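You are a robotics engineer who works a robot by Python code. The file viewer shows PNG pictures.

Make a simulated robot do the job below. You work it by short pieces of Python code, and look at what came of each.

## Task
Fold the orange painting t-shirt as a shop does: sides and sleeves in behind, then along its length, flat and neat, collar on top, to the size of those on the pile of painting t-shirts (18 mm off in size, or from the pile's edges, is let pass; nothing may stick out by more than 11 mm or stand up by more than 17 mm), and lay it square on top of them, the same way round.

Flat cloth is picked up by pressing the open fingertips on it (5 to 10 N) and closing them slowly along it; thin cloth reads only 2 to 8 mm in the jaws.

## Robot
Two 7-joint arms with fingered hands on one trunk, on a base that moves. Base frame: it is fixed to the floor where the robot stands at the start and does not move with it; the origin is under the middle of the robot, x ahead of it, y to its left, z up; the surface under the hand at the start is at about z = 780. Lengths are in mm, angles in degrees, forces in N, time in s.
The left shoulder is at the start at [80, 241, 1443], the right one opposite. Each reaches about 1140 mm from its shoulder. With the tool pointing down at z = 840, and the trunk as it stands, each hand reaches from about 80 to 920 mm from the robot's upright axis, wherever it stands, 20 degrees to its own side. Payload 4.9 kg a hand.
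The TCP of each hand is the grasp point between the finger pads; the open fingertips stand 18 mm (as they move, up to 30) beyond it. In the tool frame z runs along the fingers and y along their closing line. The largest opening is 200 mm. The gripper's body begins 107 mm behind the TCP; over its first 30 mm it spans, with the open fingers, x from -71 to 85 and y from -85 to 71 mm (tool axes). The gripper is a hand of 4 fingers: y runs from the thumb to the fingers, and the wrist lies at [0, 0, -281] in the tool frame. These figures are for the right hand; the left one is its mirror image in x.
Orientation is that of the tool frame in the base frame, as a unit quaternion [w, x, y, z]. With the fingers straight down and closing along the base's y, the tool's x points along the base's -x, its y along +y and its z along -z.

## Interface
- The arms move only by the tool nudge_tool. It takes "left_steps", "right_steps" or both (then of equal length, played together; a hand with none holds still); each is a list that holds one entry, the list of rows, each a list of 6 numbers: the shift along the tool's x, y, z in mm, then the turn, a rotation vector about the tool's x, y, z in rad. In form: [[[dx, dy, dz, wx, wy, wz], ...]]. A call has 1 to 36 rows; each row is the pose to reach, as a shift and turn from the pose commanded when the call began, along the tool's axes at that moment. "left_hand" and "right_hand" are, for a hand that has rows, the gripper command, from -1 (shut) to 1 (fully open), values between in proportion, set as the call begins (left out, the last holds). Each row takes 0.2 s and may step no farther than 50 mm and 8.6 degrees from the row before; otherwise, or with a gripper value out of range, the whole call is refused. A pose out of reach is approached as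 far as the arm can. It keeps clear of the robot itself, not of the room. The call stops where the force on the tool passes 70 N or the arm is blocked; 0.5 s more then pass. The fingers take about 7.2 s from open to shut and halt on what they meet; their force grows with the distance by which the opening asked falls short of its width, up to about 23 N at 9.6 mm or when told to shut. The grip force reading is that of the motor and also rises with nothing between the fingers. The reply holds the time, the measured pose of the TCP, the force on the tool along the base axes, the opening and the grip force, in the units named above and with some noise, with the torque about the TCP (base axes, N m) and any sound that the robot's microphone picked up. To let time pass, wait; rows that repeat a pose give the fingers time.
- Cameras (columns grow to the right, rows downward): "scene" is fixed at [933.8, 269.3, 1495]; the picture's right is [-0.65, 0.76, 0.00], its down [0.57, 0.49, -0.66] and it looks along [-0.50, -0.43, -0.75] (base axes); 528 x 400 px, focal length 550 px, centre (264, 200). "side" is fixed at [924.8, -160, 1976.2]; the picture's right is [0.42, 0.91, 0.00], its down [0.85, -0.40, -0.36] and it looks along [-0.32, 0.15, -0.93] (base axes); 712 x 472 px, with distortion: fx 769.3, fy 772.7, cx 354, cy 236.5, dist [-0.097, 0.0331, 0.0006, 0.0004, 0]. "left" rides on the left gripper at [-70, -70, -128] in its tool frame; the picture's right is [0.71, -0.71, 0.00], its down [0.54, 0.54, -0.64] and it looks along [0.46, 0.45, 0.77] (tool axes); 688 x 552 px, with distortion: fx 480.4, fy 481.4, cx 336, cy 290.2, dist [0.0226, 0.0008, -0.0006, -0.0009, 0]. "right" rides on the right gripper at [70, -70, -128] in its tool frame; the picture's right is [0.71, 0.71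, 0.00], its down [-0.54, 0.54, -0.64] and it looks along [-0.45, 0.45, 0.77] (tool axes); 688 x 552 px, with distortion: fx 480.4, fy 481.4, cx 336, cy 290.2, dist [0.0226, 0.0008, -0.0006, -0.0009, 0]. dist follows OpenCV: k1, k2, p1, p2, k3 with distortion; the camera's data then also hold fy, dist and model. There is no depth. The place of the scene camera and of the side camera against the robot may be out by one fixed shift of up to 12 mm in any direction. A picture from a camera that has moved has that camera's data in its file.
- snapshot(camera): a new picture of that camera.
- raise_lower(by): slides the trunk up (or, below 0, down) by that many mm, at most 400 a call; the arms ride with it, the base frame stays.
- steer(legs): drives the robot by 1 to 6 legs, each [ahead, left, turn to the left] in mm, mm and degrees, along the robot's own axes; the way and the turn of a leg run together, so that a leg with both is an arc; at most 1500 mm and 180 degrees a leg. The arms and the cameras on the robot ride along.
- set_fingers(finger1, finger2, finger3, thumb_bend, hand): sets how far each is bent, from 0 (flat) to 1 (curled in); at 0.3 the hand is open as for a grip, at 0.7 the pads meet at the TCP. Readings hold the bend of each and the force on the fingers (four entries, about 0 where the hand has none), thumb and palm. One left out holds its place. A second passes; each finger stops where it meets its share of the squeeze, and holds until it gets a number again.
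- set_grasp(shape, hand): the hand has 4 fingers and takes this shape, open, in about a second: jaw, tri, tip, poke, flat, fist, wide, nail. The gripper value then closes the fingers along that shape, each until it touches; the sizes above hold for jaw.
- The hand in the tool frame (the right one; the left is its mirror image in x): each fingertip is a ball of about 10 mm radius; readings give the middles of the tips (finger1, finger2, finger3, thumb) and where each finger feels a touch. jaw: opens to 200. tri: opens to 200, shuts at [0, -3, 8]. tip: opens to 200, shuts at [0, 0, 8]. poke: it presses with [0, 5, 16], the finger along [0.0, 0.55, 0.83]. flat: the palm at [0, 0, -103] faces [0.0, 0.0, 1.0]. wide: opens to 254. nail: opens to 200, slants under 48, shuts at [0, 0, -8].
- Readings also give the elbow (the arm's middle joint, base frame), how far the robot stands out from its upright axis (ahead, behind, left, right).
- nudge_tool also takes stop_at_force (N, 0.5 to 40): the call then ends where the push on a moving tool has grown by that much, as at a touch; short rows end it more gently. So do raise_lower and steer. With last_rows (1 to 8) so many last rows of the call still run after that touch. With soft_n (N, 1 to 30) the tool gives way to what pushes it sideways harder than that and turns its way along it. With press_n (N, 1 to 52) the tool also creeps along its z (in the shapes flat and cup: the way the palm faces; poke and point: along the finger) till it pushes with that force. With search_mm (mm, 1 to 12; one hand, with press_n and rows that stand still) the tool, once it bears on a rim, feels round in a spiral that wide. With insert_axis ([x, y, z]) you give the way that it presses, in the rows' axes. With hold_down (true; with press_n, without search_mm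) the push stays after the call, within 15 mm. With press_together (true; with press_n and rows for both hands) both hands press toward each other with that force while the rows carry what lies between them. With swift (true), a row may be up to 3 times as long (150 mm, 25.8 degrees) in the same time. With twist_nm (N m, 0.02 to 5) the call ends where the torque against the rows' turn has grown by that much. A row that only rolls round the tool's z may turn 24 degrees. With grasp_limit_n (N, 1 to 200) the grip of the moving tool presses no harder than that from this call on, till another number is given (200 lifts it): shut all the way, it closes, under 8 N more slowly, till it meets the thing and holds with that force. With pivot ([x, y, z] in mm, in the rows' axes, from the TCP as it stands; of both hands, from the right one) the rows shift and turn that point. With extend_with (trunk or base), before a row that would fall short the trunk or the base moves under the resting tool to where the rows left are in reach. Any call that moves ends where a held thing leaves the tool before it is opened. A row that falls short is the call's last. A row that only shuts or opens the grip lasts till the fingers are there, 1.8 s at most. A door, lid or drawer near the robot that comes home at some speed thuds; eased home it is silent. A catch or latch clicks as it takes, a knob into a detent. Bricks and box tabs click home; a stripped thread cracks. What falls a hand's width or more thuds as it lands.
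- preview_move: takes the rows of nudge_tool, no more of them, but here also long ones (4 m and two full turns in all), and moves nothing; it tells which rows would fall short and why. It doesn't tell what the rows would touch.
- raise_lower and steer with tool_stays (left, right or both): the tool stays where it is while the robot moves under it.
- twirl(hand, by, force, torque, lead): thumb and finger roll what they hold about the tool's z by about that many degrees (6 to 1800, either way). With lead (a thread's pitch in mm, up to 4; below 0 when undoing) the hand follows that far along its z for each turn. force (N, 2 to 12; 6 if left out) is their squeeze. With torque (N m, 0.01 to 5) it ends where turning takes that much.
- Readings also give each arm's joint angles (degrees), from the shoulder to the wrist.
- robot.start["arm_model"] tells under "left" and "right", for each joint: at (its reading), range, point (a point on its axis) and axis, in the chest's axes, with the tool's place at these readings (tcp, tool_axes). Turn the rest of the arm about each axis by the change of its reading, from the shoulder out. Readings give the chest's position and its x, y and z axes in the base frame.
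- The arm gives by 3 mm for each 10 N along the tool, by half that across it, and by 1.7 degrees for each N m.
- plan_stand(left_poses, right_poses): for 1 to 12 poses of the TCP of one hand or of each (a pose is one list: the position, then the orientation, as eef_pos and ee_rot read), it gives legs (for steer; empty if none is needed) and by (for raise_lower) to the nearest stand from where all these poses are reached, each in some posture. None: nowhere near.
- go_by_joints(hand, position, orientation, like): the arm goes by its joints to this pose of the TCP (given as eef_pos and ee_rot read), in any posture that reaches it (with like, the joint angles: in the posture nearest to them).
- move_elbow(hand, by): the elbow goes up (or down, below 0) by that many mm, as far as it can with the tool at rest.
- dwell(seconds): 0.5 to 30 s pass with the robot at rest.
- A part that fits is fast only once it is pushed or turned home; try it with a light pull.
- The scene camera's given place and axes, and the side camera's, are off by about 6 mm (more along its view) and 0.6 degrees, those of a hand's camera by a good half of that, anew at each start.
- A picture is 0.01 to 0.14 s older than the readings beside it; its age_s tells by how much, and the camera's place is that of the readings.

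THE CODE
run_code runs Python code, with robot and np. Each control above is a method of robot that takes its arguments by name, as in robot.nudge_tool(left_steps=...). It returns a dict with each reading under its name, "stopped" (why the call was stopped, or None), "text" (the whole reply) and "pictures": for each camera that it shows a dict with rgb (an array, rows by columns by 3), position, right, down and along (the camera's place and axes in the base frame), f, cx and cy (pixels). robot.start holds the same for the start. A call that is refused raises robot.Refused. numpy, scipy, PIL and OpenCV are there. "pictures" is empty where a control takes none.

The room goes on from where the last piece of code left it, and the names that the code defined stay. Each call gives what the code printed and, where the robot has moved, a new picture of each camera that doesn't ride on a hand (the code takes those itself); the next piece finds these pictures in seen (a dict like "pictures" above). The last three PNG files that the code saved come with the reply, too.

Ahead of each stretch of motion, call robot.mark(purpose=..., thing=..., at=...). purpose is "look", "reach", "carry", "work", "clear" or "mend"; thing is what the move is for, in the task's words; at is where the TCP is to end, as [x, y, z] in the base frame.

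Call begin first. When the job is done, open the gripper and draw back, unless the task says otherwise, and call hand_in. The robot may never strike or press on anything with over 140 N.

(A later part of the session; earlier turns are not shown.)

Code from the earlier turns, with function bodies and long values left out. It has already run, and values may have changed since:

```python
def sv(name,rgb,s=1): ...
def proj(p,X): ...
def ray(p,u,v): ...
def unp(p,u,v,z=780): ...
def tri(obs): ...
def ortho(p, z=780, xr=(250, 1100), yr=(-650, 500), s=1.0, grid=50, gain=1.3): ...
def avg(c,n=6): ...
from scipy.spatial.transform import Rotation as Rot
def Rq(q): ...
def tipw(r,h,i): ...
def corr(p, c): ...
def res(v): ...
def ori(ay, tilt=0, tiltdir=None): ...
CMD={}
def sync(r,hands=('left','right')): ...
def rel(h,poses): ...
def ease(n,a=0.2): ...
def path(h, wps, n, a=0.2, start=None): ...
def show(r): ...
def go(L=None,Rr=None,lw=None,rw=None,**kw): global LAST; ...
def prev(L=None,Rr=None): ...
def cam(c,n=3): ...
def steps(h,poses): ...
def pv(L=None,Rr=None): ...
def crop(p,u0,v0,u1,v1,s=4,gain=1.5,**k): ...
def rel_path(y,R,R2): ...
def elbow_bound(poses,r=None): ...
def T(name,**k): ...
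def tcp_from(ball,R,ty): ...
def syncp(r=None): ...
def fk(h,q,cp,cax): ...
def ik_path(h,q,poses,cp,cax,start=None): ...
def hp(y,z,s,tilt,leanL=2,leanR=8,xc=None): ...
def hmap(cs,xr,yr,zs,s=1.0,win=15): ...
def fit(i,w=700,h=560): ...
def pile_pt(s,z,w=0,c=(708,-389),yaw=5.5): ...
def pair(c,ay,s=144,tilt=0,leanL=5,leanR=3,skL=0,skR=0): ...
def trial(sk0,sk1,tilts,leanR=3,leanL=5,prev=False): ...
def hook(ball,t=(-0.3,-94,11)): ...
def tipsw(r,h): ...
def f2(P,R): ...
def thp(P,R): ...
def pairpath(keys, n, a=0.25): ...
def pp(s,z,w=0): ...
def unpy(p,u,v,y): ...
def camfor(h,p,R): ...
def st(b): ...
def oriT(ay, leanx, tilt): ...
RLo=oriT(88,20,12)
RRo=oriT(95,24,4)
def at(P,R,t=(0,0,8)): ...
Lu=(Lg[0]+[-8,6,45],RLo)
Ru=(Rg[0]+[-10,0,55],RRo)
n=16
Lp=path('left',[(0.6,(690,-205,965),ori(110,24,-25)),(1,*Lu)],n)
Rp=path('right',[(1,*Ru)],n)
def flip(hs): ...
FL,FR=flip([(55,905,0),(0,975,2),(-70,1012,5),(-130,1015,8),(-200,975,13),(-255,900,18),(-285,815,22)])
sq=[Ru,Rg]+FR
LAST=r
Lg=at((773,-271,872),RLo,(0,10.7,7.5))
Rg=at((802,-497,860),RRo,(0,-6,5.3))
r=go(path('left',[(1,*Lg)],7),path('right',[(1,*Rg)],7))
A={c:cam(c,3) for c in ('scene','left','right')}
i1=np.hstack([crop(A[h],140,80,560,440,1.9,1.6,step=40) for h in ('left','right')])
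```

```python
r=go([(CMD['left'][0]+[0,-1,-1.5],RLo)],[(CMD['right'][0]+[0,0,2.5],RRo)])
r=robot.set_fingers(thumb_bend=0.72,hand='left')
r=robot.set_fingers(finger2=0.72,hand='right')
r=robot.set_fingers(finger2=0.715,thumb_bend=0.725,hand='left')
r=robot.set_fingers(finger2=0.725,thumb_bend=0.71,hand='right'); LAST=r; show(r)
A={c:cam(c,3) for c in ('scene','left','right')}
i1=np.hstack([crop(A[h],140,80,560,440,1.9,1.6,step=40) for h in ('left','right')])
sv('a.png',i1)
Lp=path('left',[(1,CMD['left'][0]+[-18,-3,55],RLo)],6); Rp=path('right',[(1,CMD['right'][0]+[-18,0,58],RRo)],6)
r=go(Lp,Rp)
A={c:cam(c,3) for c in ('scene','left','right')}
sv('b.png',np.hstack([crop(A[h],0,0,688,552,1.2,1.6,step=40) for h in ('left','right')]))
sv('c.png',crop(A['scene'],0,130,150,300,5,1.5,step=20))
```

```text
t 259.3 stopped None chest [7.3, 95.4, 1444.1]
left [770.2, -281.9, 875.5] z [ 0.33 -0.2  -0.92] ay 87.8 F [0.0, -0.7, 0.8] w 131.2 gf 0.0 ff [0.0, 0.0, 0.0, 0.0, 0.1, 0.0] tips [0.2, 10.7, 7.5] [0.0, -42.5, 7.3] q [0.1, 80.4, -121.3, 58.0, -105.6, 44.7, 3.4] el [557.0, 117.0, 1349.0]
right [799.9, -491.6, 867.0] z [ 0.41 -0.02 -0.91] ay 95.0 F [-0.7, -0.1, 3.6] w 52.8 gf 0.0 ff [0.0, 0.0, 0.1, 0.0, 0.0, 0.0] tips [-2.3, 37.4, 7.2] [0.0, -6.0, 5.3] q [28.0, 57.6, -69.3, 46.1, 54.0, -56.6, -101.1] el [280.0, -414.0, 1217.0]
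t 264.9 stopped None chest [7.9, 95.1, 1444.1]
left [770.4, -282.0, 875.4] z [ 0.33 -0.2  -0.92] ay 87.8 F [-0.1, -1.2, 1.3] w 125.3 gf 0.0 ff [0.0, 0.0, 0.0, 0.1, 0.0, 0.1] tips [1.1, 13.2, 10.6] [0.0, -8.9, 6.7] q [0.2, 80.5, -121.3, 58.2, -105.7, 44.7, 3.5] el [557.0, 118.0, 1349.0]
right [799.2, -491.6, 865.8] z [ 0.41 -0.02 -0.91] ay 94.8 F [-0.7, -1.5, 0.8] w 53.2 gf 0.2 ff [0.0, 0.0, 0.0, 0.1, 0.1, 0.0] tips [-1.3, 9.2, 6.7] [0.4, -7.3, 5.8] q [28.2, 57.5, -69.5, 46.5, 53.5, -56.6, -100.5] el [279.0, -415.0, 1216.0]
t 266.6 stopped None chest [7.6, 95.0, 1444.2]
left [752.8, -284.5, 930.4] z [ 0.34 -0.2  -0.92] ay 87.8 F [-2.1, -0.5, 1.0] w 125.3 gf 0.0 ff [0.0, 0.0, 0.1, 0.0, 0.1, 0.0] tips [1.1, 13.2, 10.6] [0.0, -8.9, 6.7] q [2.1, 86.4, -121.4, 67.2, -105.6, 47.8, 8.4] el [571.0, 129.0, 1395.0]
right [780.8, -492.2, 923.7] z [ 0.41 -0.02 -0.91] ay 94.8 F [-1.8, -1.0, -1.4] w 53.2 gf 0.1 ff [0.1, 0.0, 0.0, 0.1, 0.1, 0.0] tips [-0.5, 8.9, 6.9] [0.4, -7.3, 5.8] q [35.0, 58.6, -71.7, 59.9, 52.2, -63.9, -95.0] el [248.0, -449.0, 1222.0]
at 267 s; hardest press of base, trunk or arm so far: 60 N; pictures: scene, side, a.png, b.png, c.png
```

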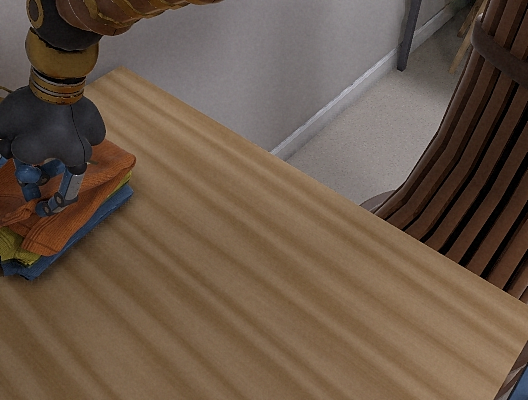

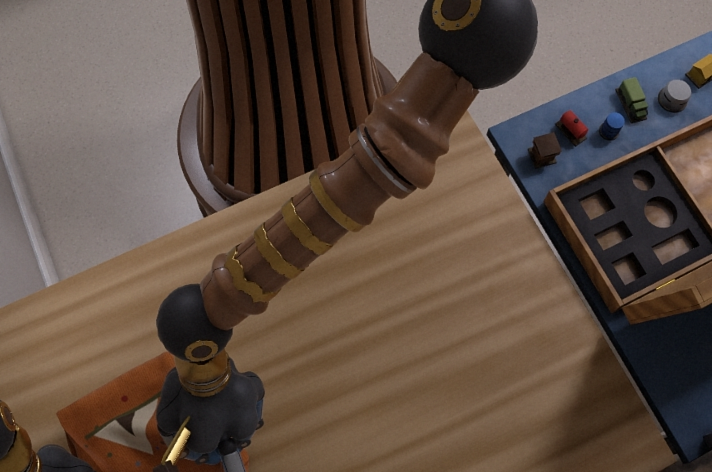

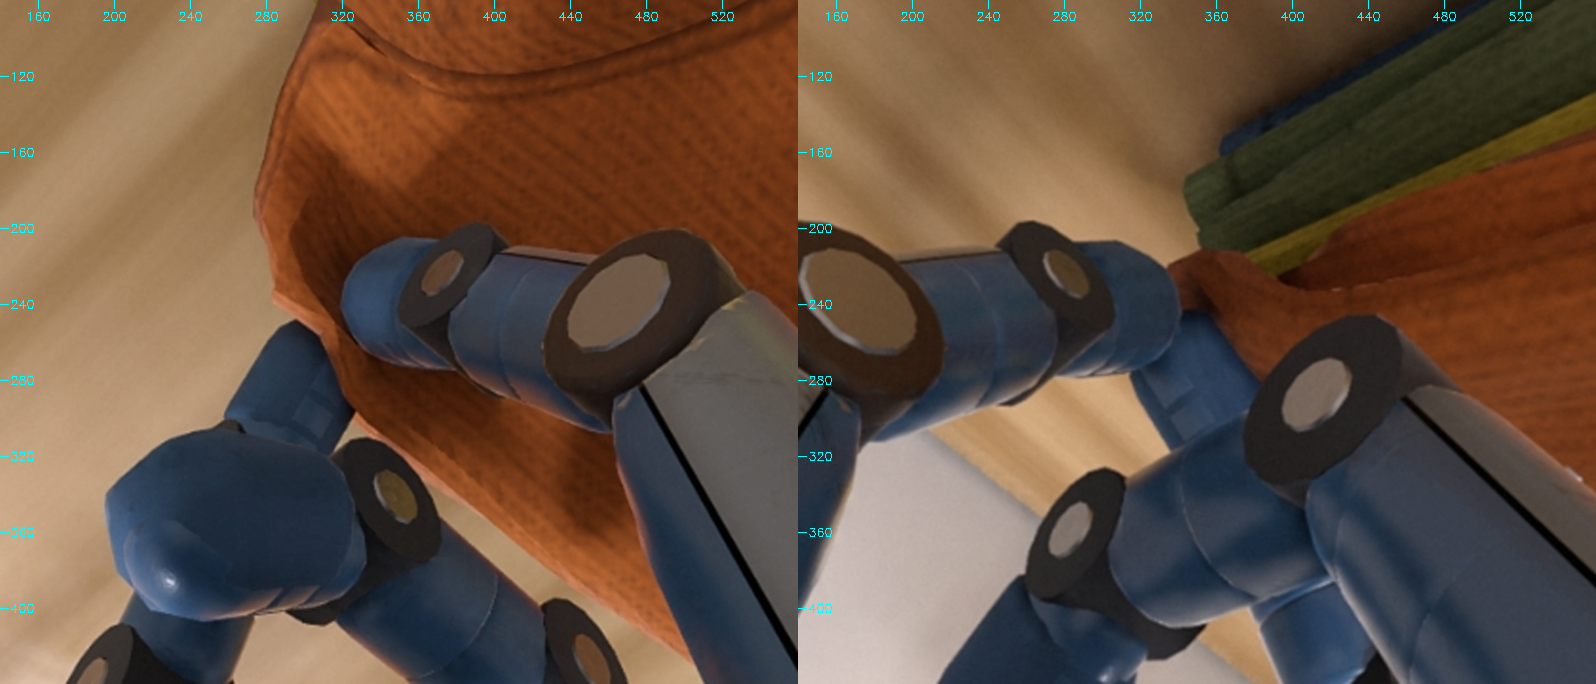

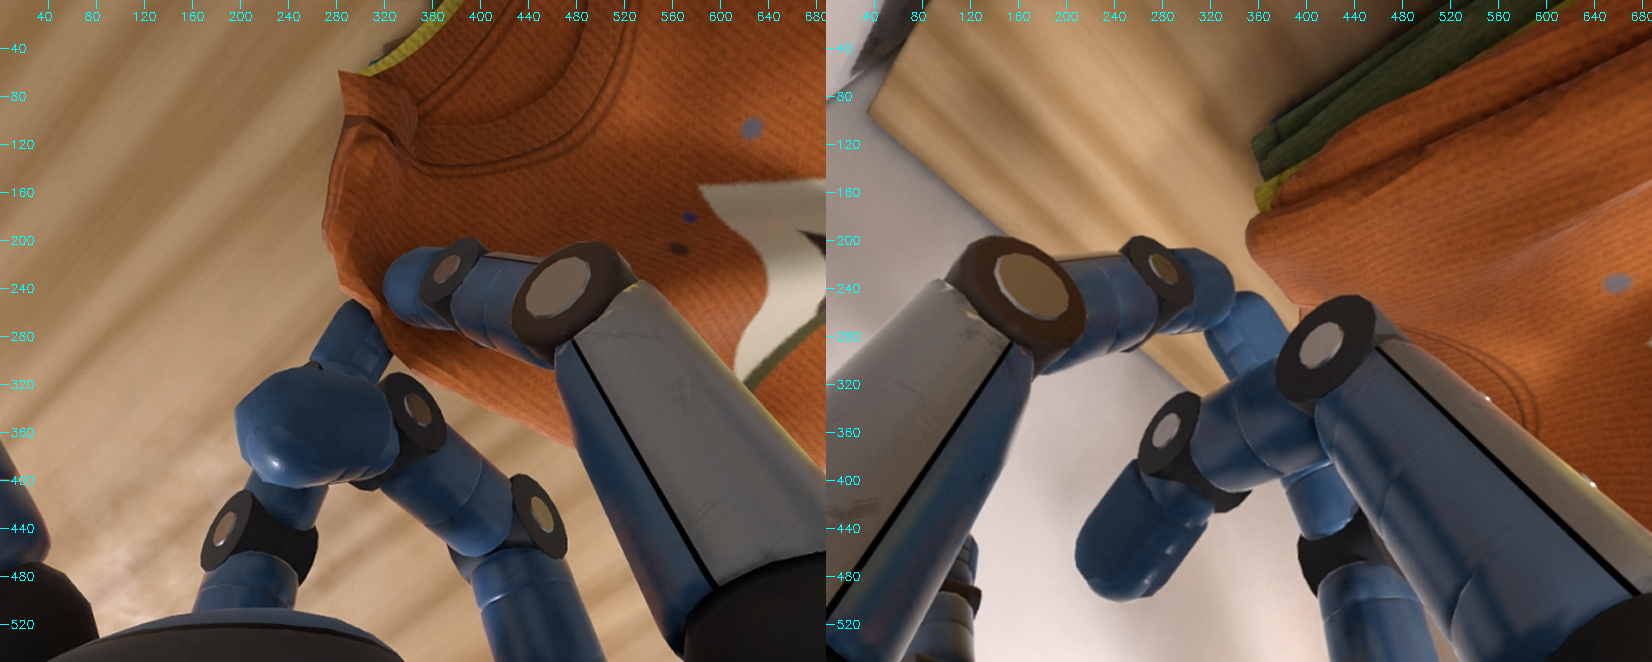

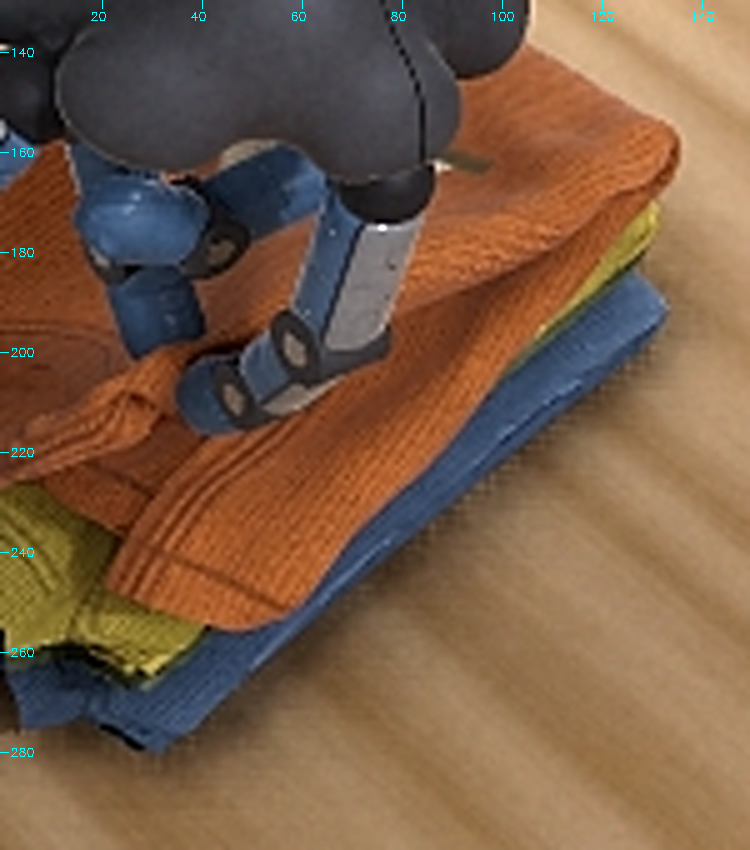

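```python
A['right']=cam('right',6)
sv('a.png',np.hstack([ortho(A['right'],z,(680,860),(-530,-390),4.5,25,1.6) for z in (845,858)]))
sv('b.png',crop(A['right'],320,60,560,300,4,1.7,step=20)); print(A['right']['position'])
```

```text
[ 669.15517285 -562.28104475 1013.61679468]
at 267 s; hardest press of base, trunk or arm so far: 60 N; pictures: a.png, b.png
```

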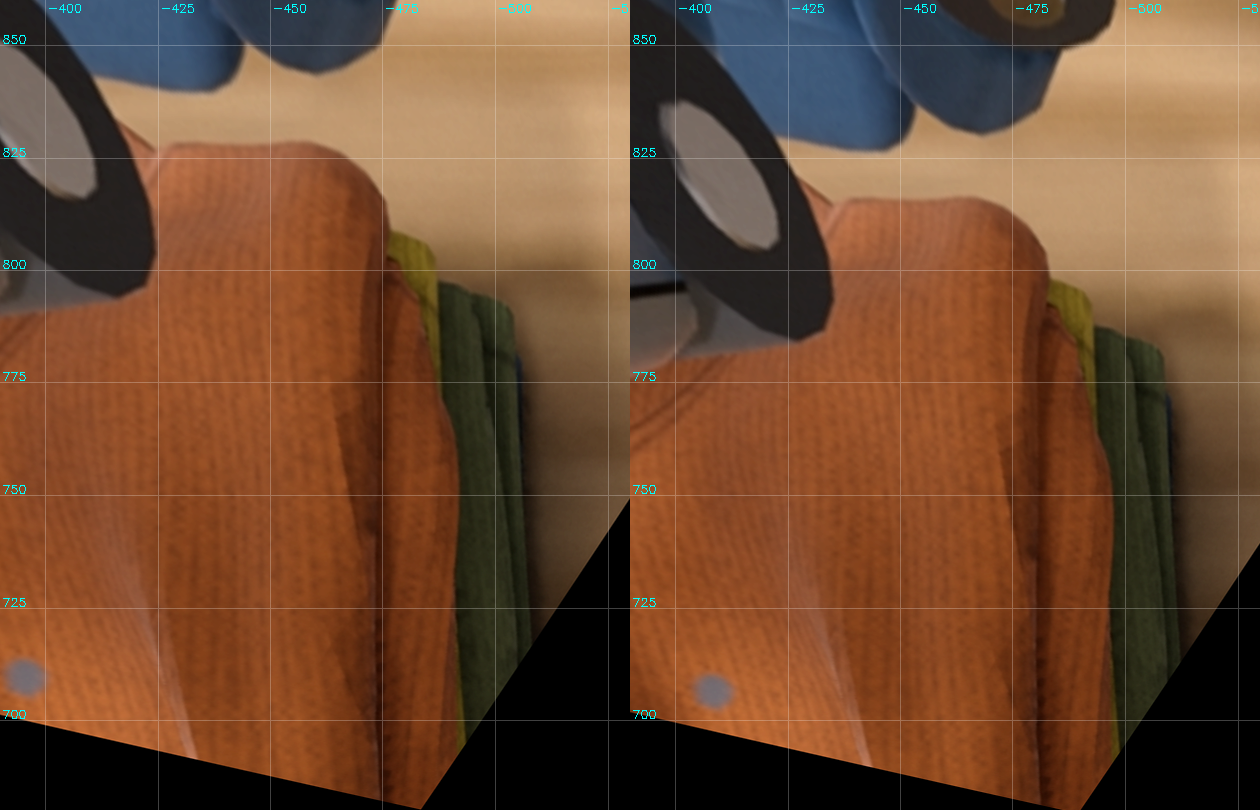

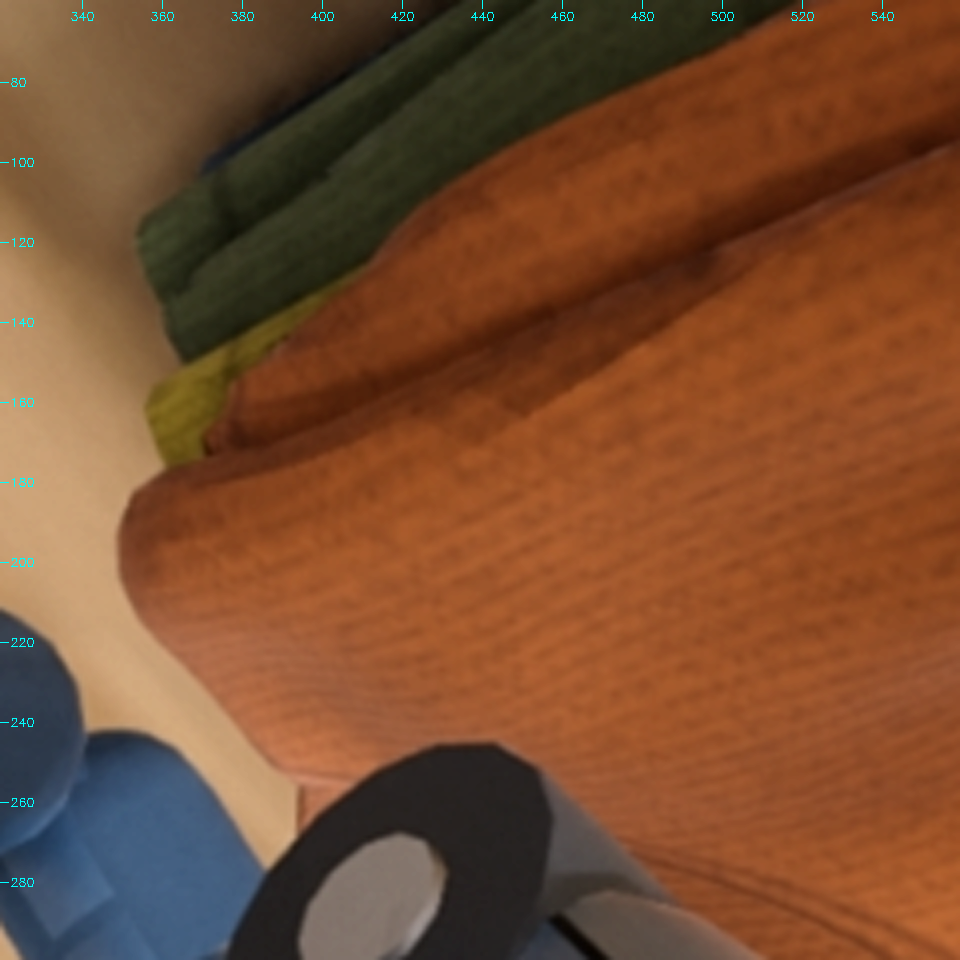

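```python
r=robot.set_fingers(finger2=0.62,thumb_bend=0.62,hand='right'); LAST=r; print(r['right_fingertips'])
RRo=oriT(95,24,-5)
Rg=at((802,-471,856.5),RRo)
Rp=path('right',[(0.6,Rg[0]+[-4,0,22],RRo),(1,*Rg)],7)
print(pv(None,Rp))
r=go(None,Rp); print(tipsw(r,'right'))
i0=crop(cam('right',3),140,80,560,440,1.9,1.6,step=40)
r=robot.set_fingers(finger2=0.72,thumb_bend=0.715,hand='right'); LAST=r; show(r)
sv('a.png',np.hstack([i0,crop(cam('right',3),140,80,560,440,1.9,1.6,step=40)]))
```

```text
[[-24.7, 0.2, -57.4], [0.2, 27.8, 8.1], [-139.4, 0.6, -9.9], [-0.3, -27.2, 6.7]]
every row is in reach
t 269.8 stopped None chest [7.8, 95.3, 1444.3]
left [752.7, -284.6, 930.6] z [ 0.34 -0.2  -0.92] ay 87.8 F [-2.2, -0.6, 0.9] w 125.3 gf 0.0 ff [0.0, 0.0, 0.1, 0.0, 0.0, 0.1] tips [1.1, 13.2, 10.6] [0.0, -8.9, 6.7] q [2.1, 86.4, -121.4, 67.2, -105.6, 47.9, 8.4] el [571.0, 129.0, 1395.0]
right [798.8, -472.9, 863.4] z [ 0.4   0.12 -0.91] ay 95.0 F [-2.7, -1.0, 3.8] w 57.7 gf 0.1 ff [0.0, 0.0, 0.0, 0.0, 0.1, 0.0] tips [-1.5, 28.3, 7.8] [-0.2, -25.1, 5.6] q [26.1, 57.7, -64.9, 40.8, 63.0, -58.1, -107.5] el [289.0, -407.0, 1220.0]
[[ 798.5 -478.4  925.6]
 [ 800.8 -443.8  859.5]
 [ 922.1 -467.5  929. ]
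 [ 803.4 -497.1  856.1]]
t 271.2 stopped None chest [7.5, 95.7, 1444.3]
left [752.5, -284.6, 930.5] z [ 0.34 -0.2  -0.92] ay 87.8 F [-2.1, -0.9, 0.9] w 125.3 gf 0.0 ff [0.0, 0.0, 0.1, 0.0, 0.0, 0.0] tips [1.1, 13.2, 10.6] [0.0, -8.9, 6.7] q [2.1, 86.4, -121.3, 67.1, -105.5, 47.8, 8.3] el [570.0, 129.0, 1395.1]
right [798.9, -471.9, 864.2] z [ 0.4   0.12 -0.91] ay 95.1 F [-1.9, 0.9, 5.0] w 52.8 gf 0.1 ff [0.1, 0.0, 0.1, 0.0, 0.0, 0.1] tips [-1.8, 18.5, 10.3] [0.3, -6.1, 4.7] q [26.1, 57.7, -64.9, 40.9, 63.1, -58.1, -107.5] el [289.0, -407.0, 1220.0]
at 272 s; hardest press of base, trunk or arm so far: 60 N; pictures: scene, side, a.png
```

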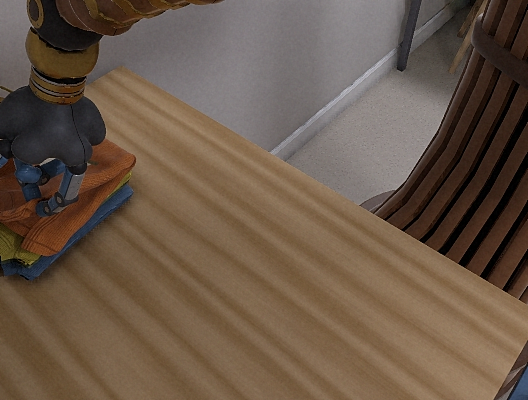

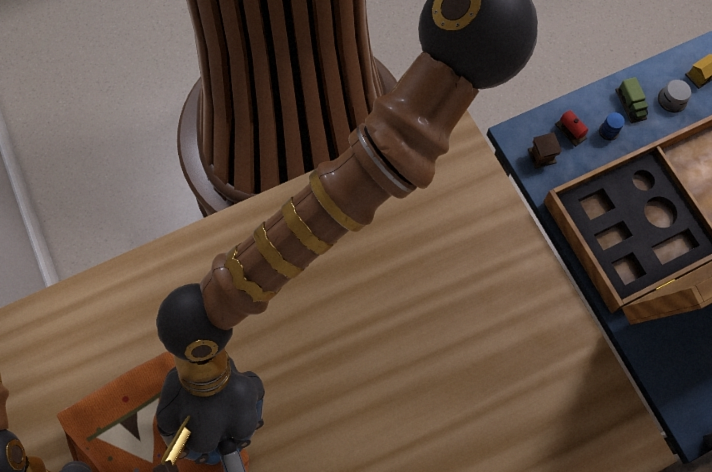

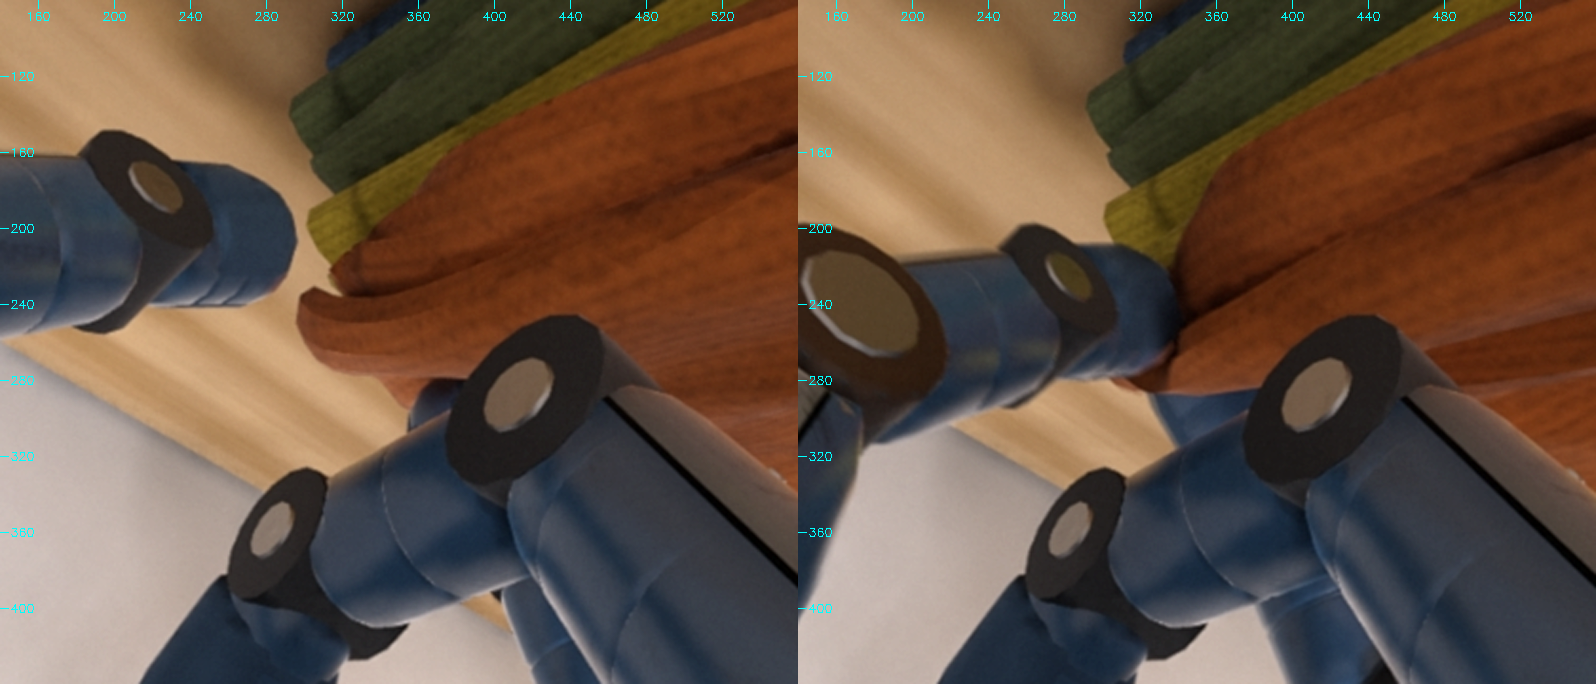

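```python
Rp=path('right',[(0.3,CMD['right'][0]+[-1,-1,16],RRo),(1,CMD['right'][0]+[-18,-10,62],oriT(95,24,2))],7)
r=go(None,Rp)
A={c:cam(c,3) for c in ('scene','left','right')}
sv('b.png',np.hstack([crop(A[h],0,0,688,552,1.2,1.6,step=40) for h in ('left','right')]))
sv('c.png',crop(A['scene'],0,130,150,300,5,1.5,step=20))
```

```text
t 274.1 stopped None chest [7.7, 95.0, 1443.9]
left [752.3, -285.0, 930.8] z [ 0.33 -0.2  -0.92] ay 87.8 F [-2.5, -0.9, 0.7] w 125.3 gf 0.0 ff [0.1, 0.1, 0.0, 0.0, 0.1, 0.0] tips [1.1, 13.2, 10.6] [0.0, -8.9, 6.7] q [2.1, 86.5, -121.3, 67.3, -105.6, 47.9, 8.4] el [571.0, 129.0, 1395.0]
right [780.8, -483.8, 924.9] z [ 0.41  0.   -0.91] ay 94.7 F [-0.3, -0.4, -0.7] w 53.5 gf 0.1 ff [0.0, 0.1, 0.0, 0.0, 0.0, 0.0] tips [-2.1, 12.8, 9.2] [-0.6, -7.0, 6.1] q [35.0, 58.4, -71.2, 60.0, 53.7, -64.4, -94.9] el [248.0, -449.0, 1221.0]
at 274 s; hardest press of base, trunk or arm so far: 60 N; pictures: scene, side, b.png, c.png
```

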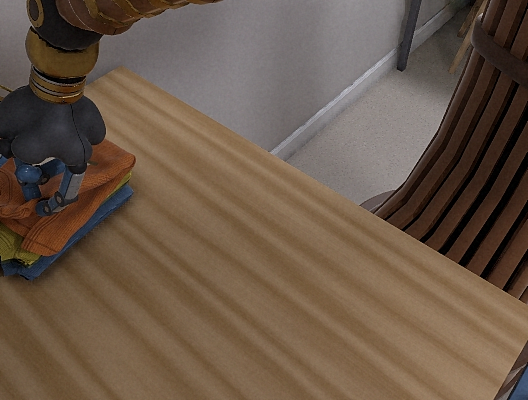

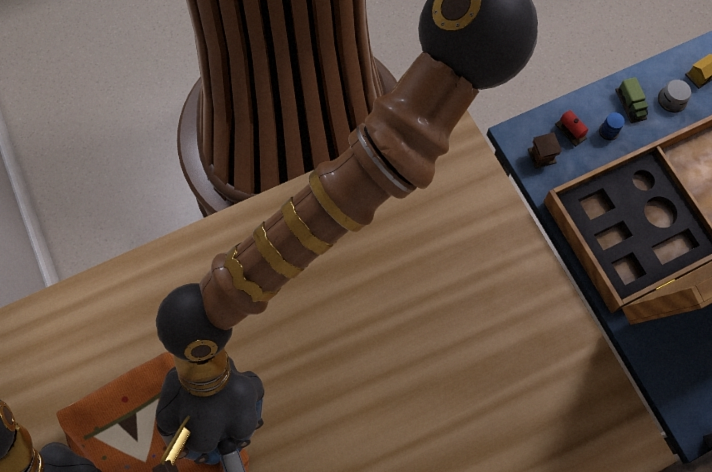

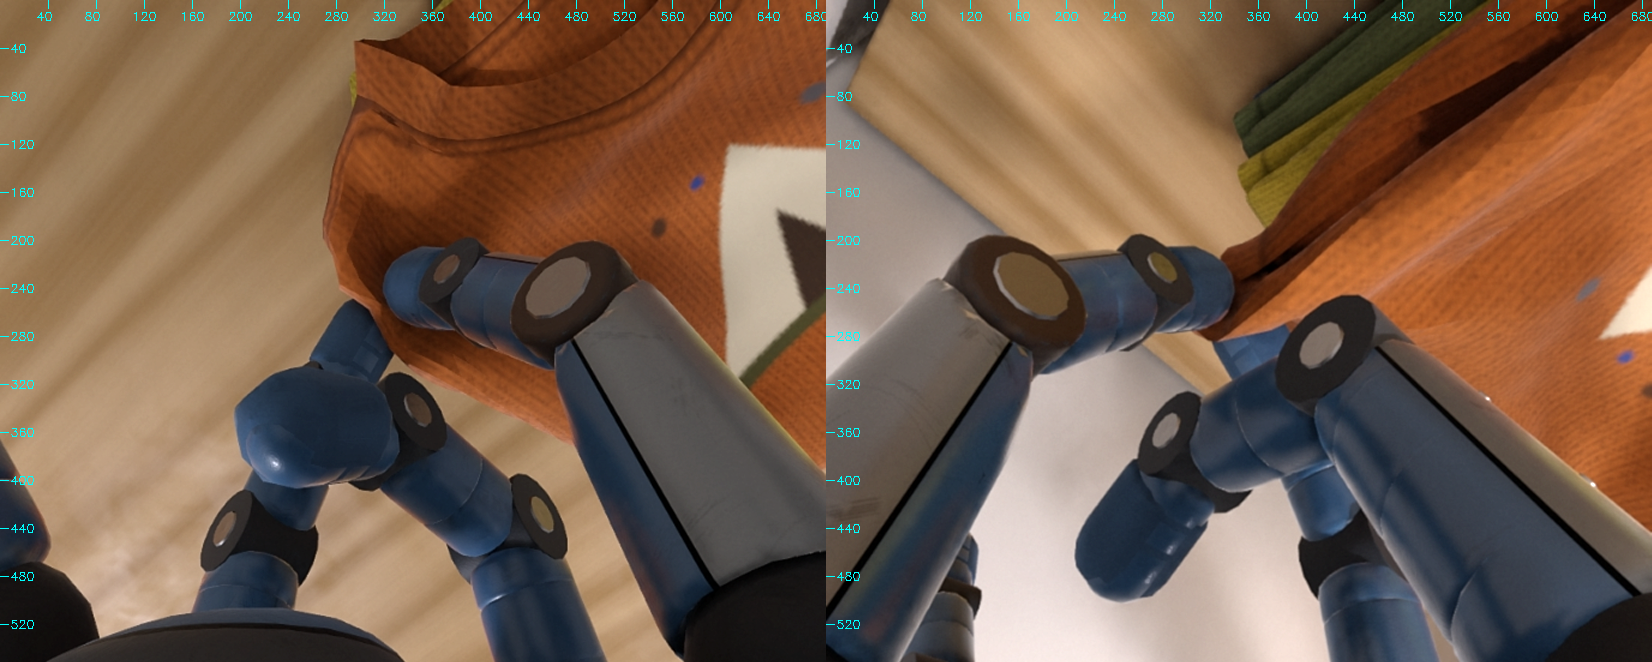

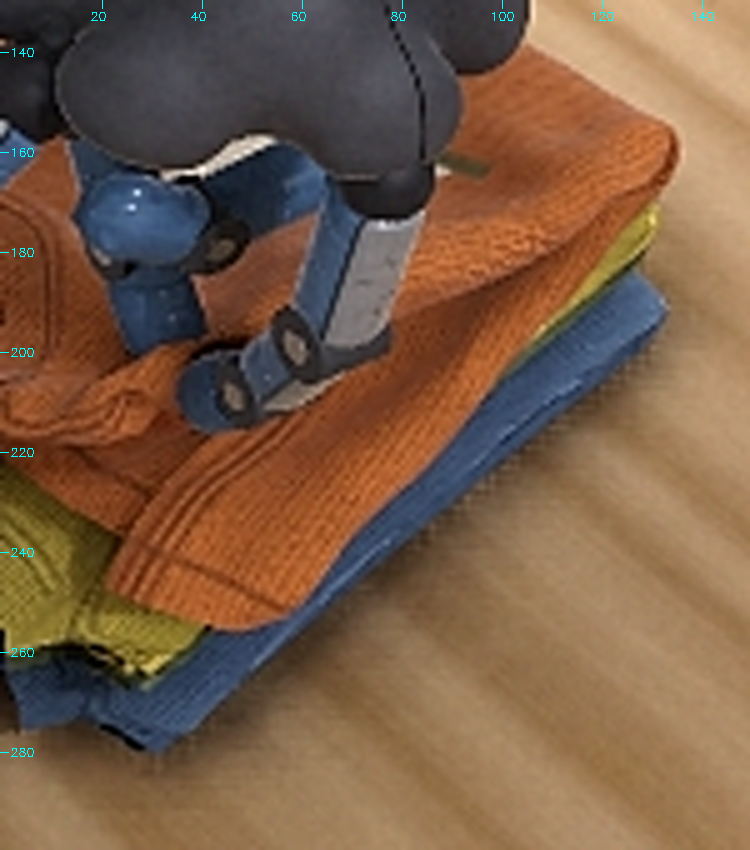

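```python
A['right']=cam('right',8)
sv('b.png',crop(A['right'],280,80,540,320,4.5,2.2,step=20))
```

```text
at 274 s; hardest press of base, trunk or arm so far: 60 N; pictures: b.png
```

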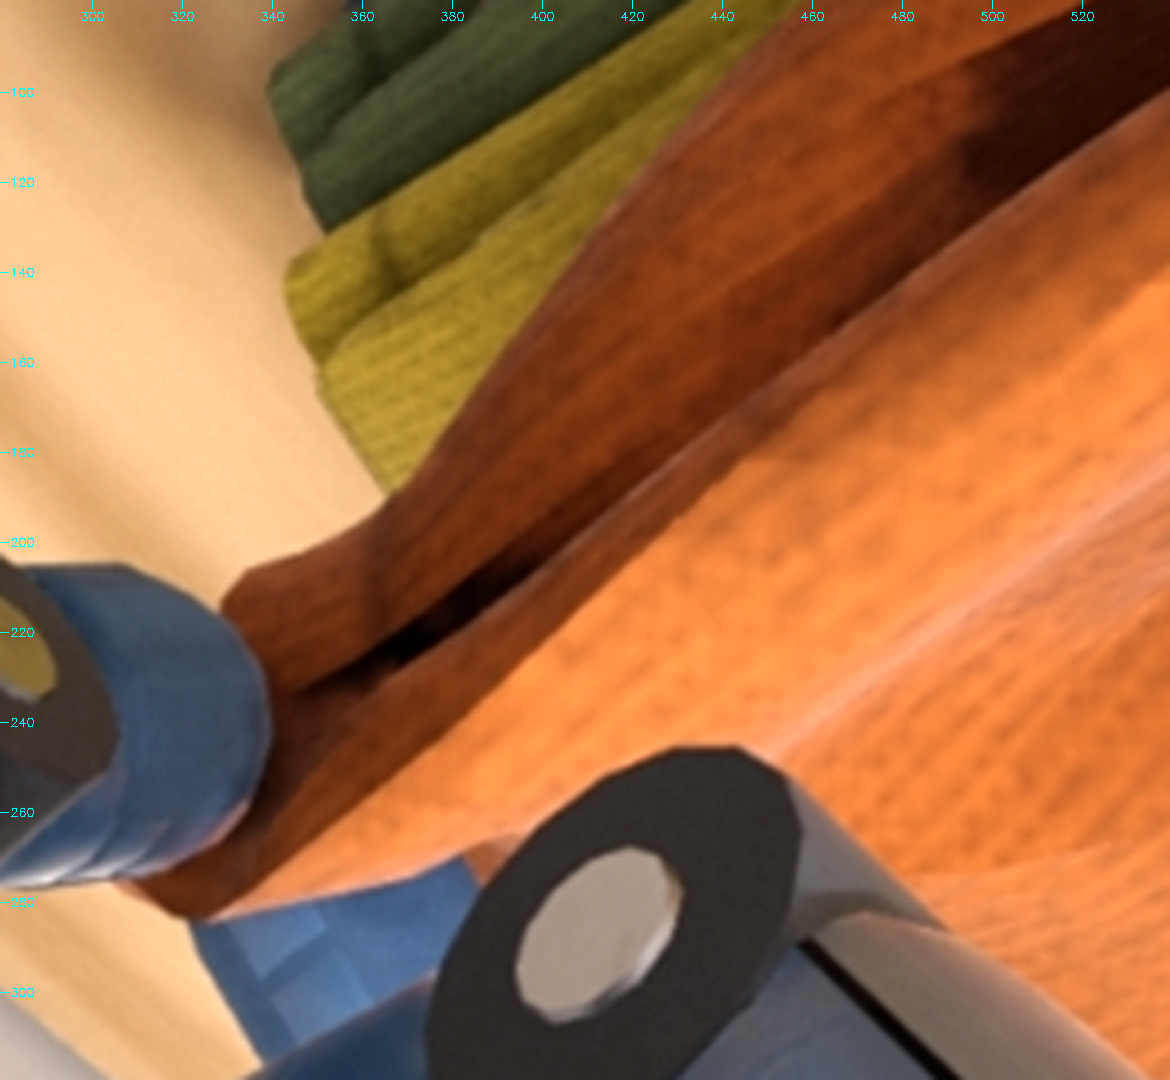

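```python
r=robot.set_fingers(finger2=0.695,thumb_bend=0.685,hand='right'); LAST=r; print(r['right_fingertips'])
A['right']=cam('right',4)
sv('b.png',crop(A['right'],240,40,580,340,3.2,2.0,step=20))
```

```text
[[-24.7, 0.2, -57.4], [0.1, 13.2, 8.6], [-139.4, 0.6, -9.9], [0.6, -11.5, 5.9]]
at 276 s; hardest press of base, trunk or arm so far: 60 N; pictures: scene, side, b.png
```

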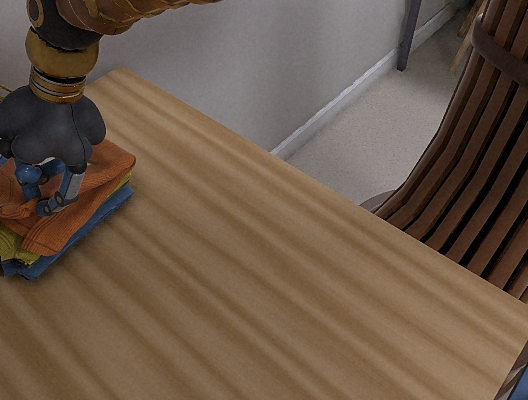

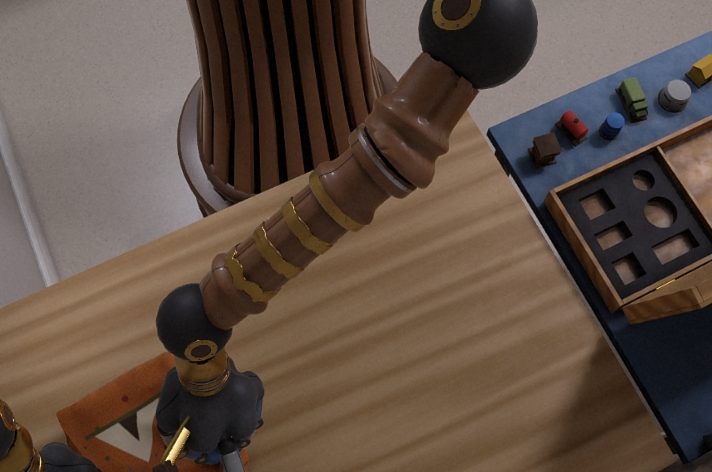

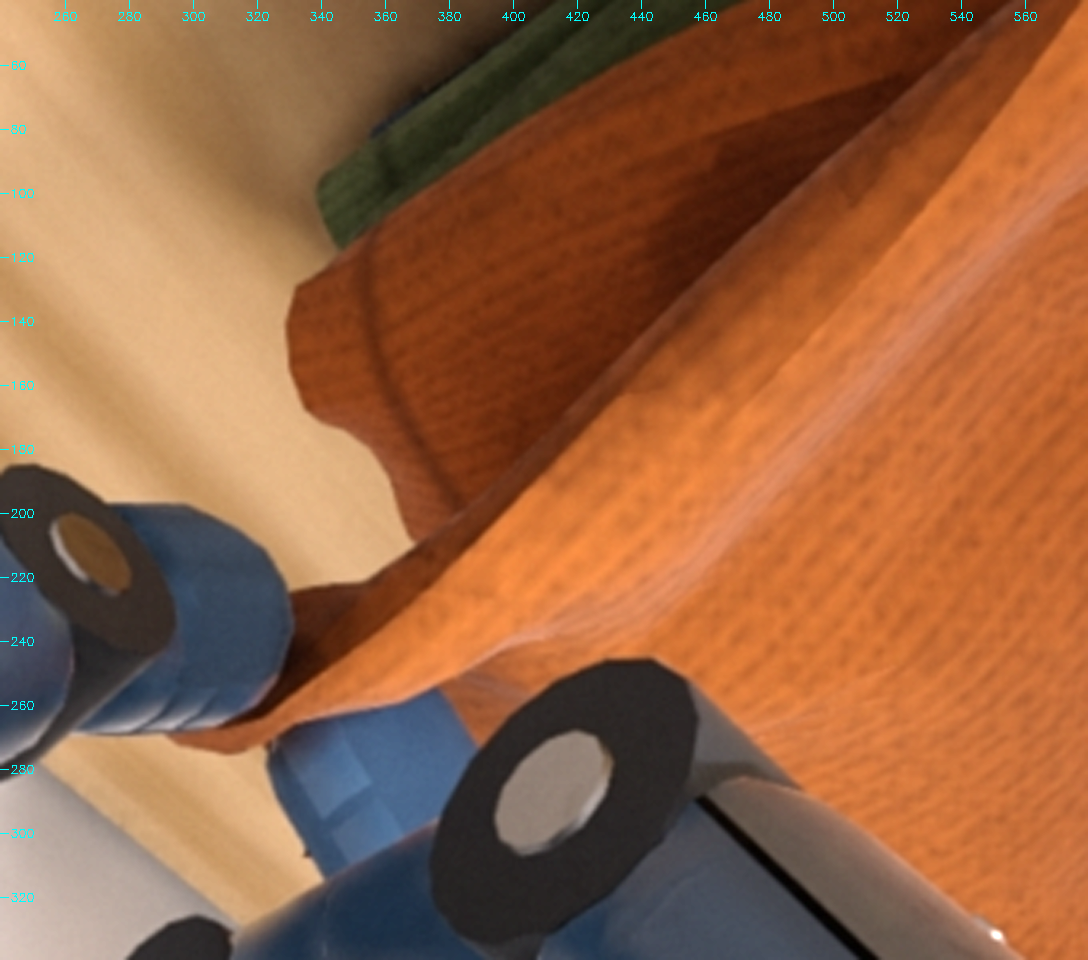

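```python
r=robot.set_fingers(finger2=0.725,thumb_bend=0.72,hand='right'); LAST=r; print(r['right_fingertips'])
print(tipsw(r,'left'),tipsw(r,'right'))
def P6(s,z,w): return pile_pt(s,z,w,(710,-392),6.5)
RLo=oriT(88,20,12); RR2=oriT(95,22,8)
Lk=[(0.33,*at(P6(0,985,104),RLo)),(0.68,*at(P6(-65,1018,106),RLo)),(1,*at(P6(-128,1022,109),RLo))]
Rk=[(0.33,*at(P6(10,988,-97),oriT(95,23,5))),(0.68,*at(P6(-60,1026,-94),RR2)),(1,*at(P6(-130,1032,-91),RR2))]
Lp=path('left',Lk,14); Rp=path('right',Rk,14)
print(steps('left',Lp),steps('right',Rp),pv(Lp,Rp),[x[1][1] for x in ik_path('right',LAST['right_joint angles'],Rp[1::3],LAST['chest position'],LAST['chest axes'])])
r=go(Lp,Rp)
A={c:cam(c,3) for c in ('scene','side','left','right')}
sv('b.png',np.hstack([crop(A[h],0,0,688,552,1.2,1.6,step=40) for h in ('left','right')]))
sv('c.png',crop(A['scene'],0,20,180,300,4,1.5,step=20))
```

```text
[[-24.7, 0.2, -57.4], [-0.4, 11.3, 9.1], [-139.4, 0.6, -9.9], [0.0, -7.9, 5.8]]
[[ 880.4 -278.8  986.9]
 [ 755.4 -274.3  917.9]
 [ 758.7 -272.8  991.4]
 [ 754.3 -295.1  926.3]] [[ 779.7 -481.3  986.7]
 [ 783.7 -472.3  915.8]
 [ 903.3 -470.6  989.9]
 [ 783.6 -491.5  919.3]]
(20.5, 0.0) (22.4, 0.8) every row is in reach [np.float64(-461.0), np.float64(-489.0), np.float64(-510.0), np.float64(-521.0), np.float64(-524.0)]
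t 280.2 stopped None chest [6.1, 94.7, 1443.3]
left [568.1, -297.9, 1025.8] z [ 0.33 -0.2  -0.92] ay 87.8 F [-1.1, -1.7, -1.0] w 125.3 gf 0.0 ff [0.0, 0.1, 0.0, 0.0, 0.0, 0.0] tips [1.1, 13.2, 10.6] [0.0, -8.9, 6.7] q [0.4, 97.8, -118.7, 95.8, -111.2, 59.8, 35.3] el [566.0, 116.0, 1485.0]
right [587.3, -497.1, 1038.1] z [ 0.38 -0.1  -0.92] ay 94.9 F [-0.1, -0.4, -1.4] w 53.5 gf 0.0 ff [0.0, 0.1, 0.0, 0.0, 0.0, 0.0] tips [-0.4, 11.3, 9.1] [0.0, -7.9, 5.8] q [63.7, 56.0, -79.3, 104.9, 47.7, -85.8, -84.5] el [75.0, -522.0, 1200.0]
at 281 s; hardest press of base, trunk or arm so far: 60 N; pictures: scene, side, b.png, c.png
```

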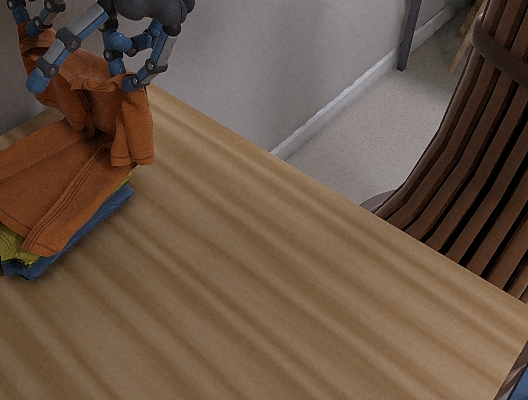

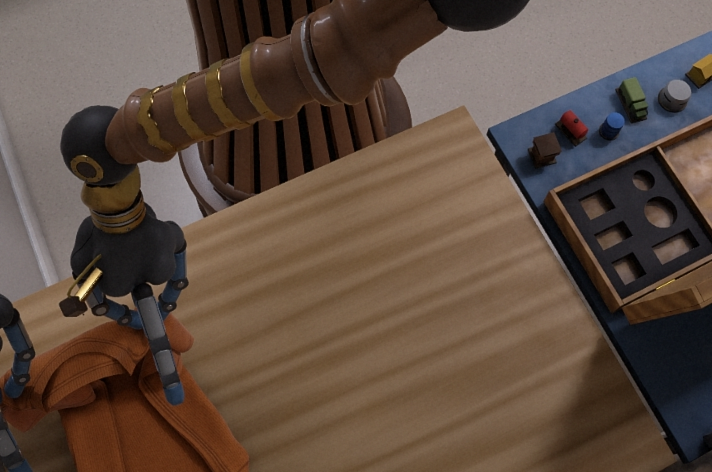

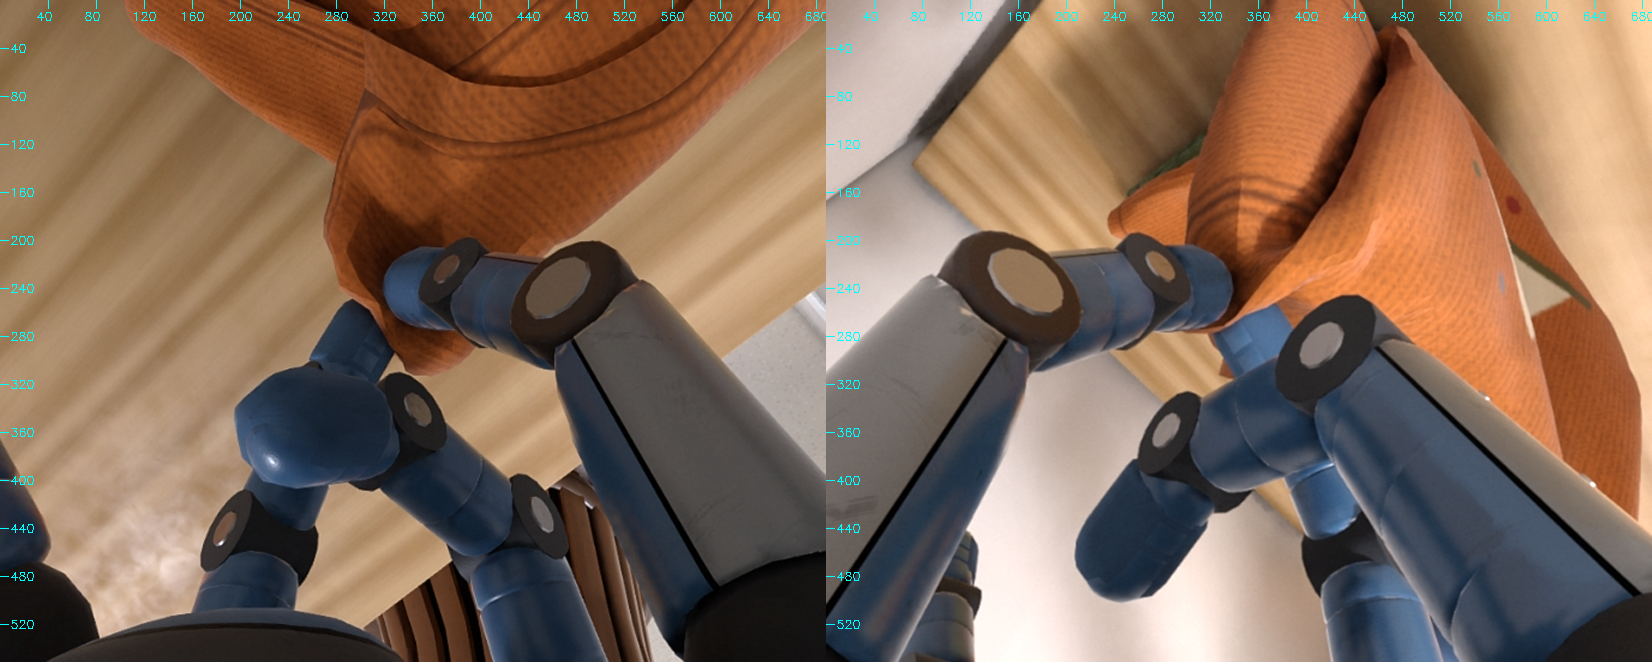

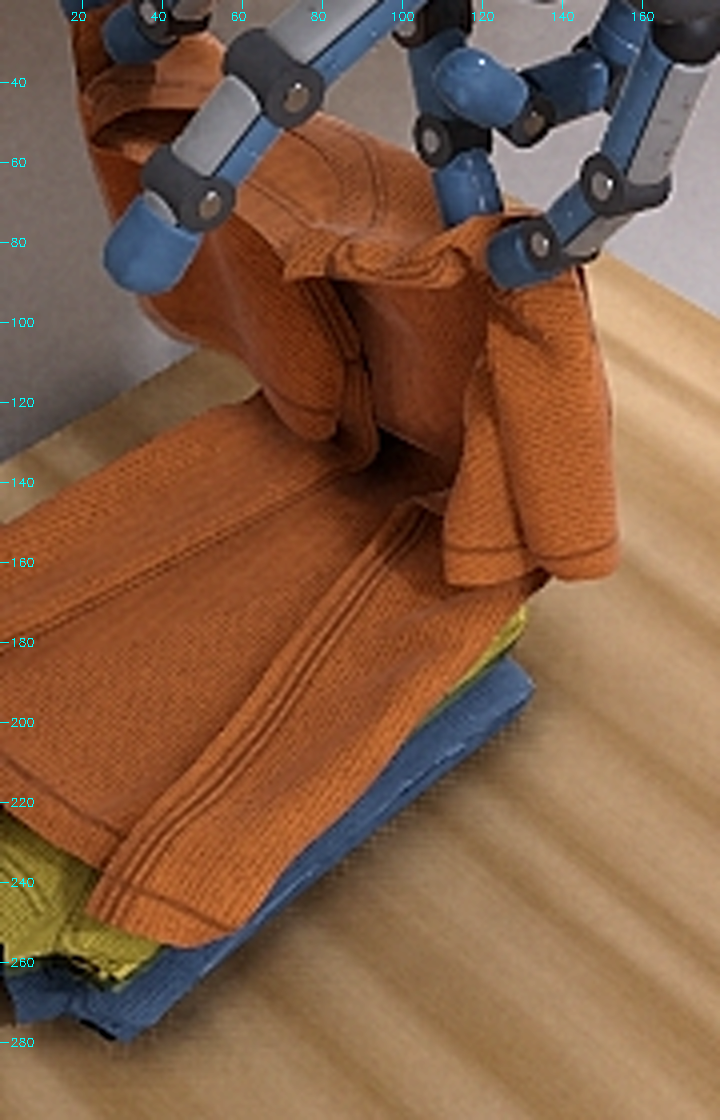

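```python
RL3=oriT(88,28,10); RR3=oriT(95,28,8)
Lk=[(0.36,*at(P6(-203,992,114),oriT(88,23,11))),(0.7,*at(P6(-258,930,120),RL3)),(1,*at(P6(-282,862,124),RL3))]
Rk=[(0.36,*at(P6(-210,1000,-86),oriT(95,25,8))),(0.7,*at(P6(-270,935,-80),RR3)),(1,*at(P6(-296,864,-76),RR3))]
Lp=path('left',Lk,14); Rp=path('right',Rk,14)
print(steps('left',Lp),steps('right',Rp),pv(Lp,Rp),[x[1].tolist() for x in ik_path('right',LAST['right_joint angles'],Rp[1::3],LAST['chest position'],LAST['chest axes'])],elbow_bound(Rp))
c=camfor('right',*Rp[-1]); print(c['position'])
```

```text
(21.6, 1.2) (23.0, 0.7) every row is in reach [[56.0, -522.0, 1190.0], [-9.0, -506.0, 1160.0], [-72.0, -472.0, 1130.0], [-112.0, -440.0, 1111.0], [-125.0, -424.0, 1102.0]] -606
[ 302.33136362 -565.67699599  956.53756738]
at 281 s; hardest press of base, trunk or arm so far: 60 N; pictures: scene, side
```

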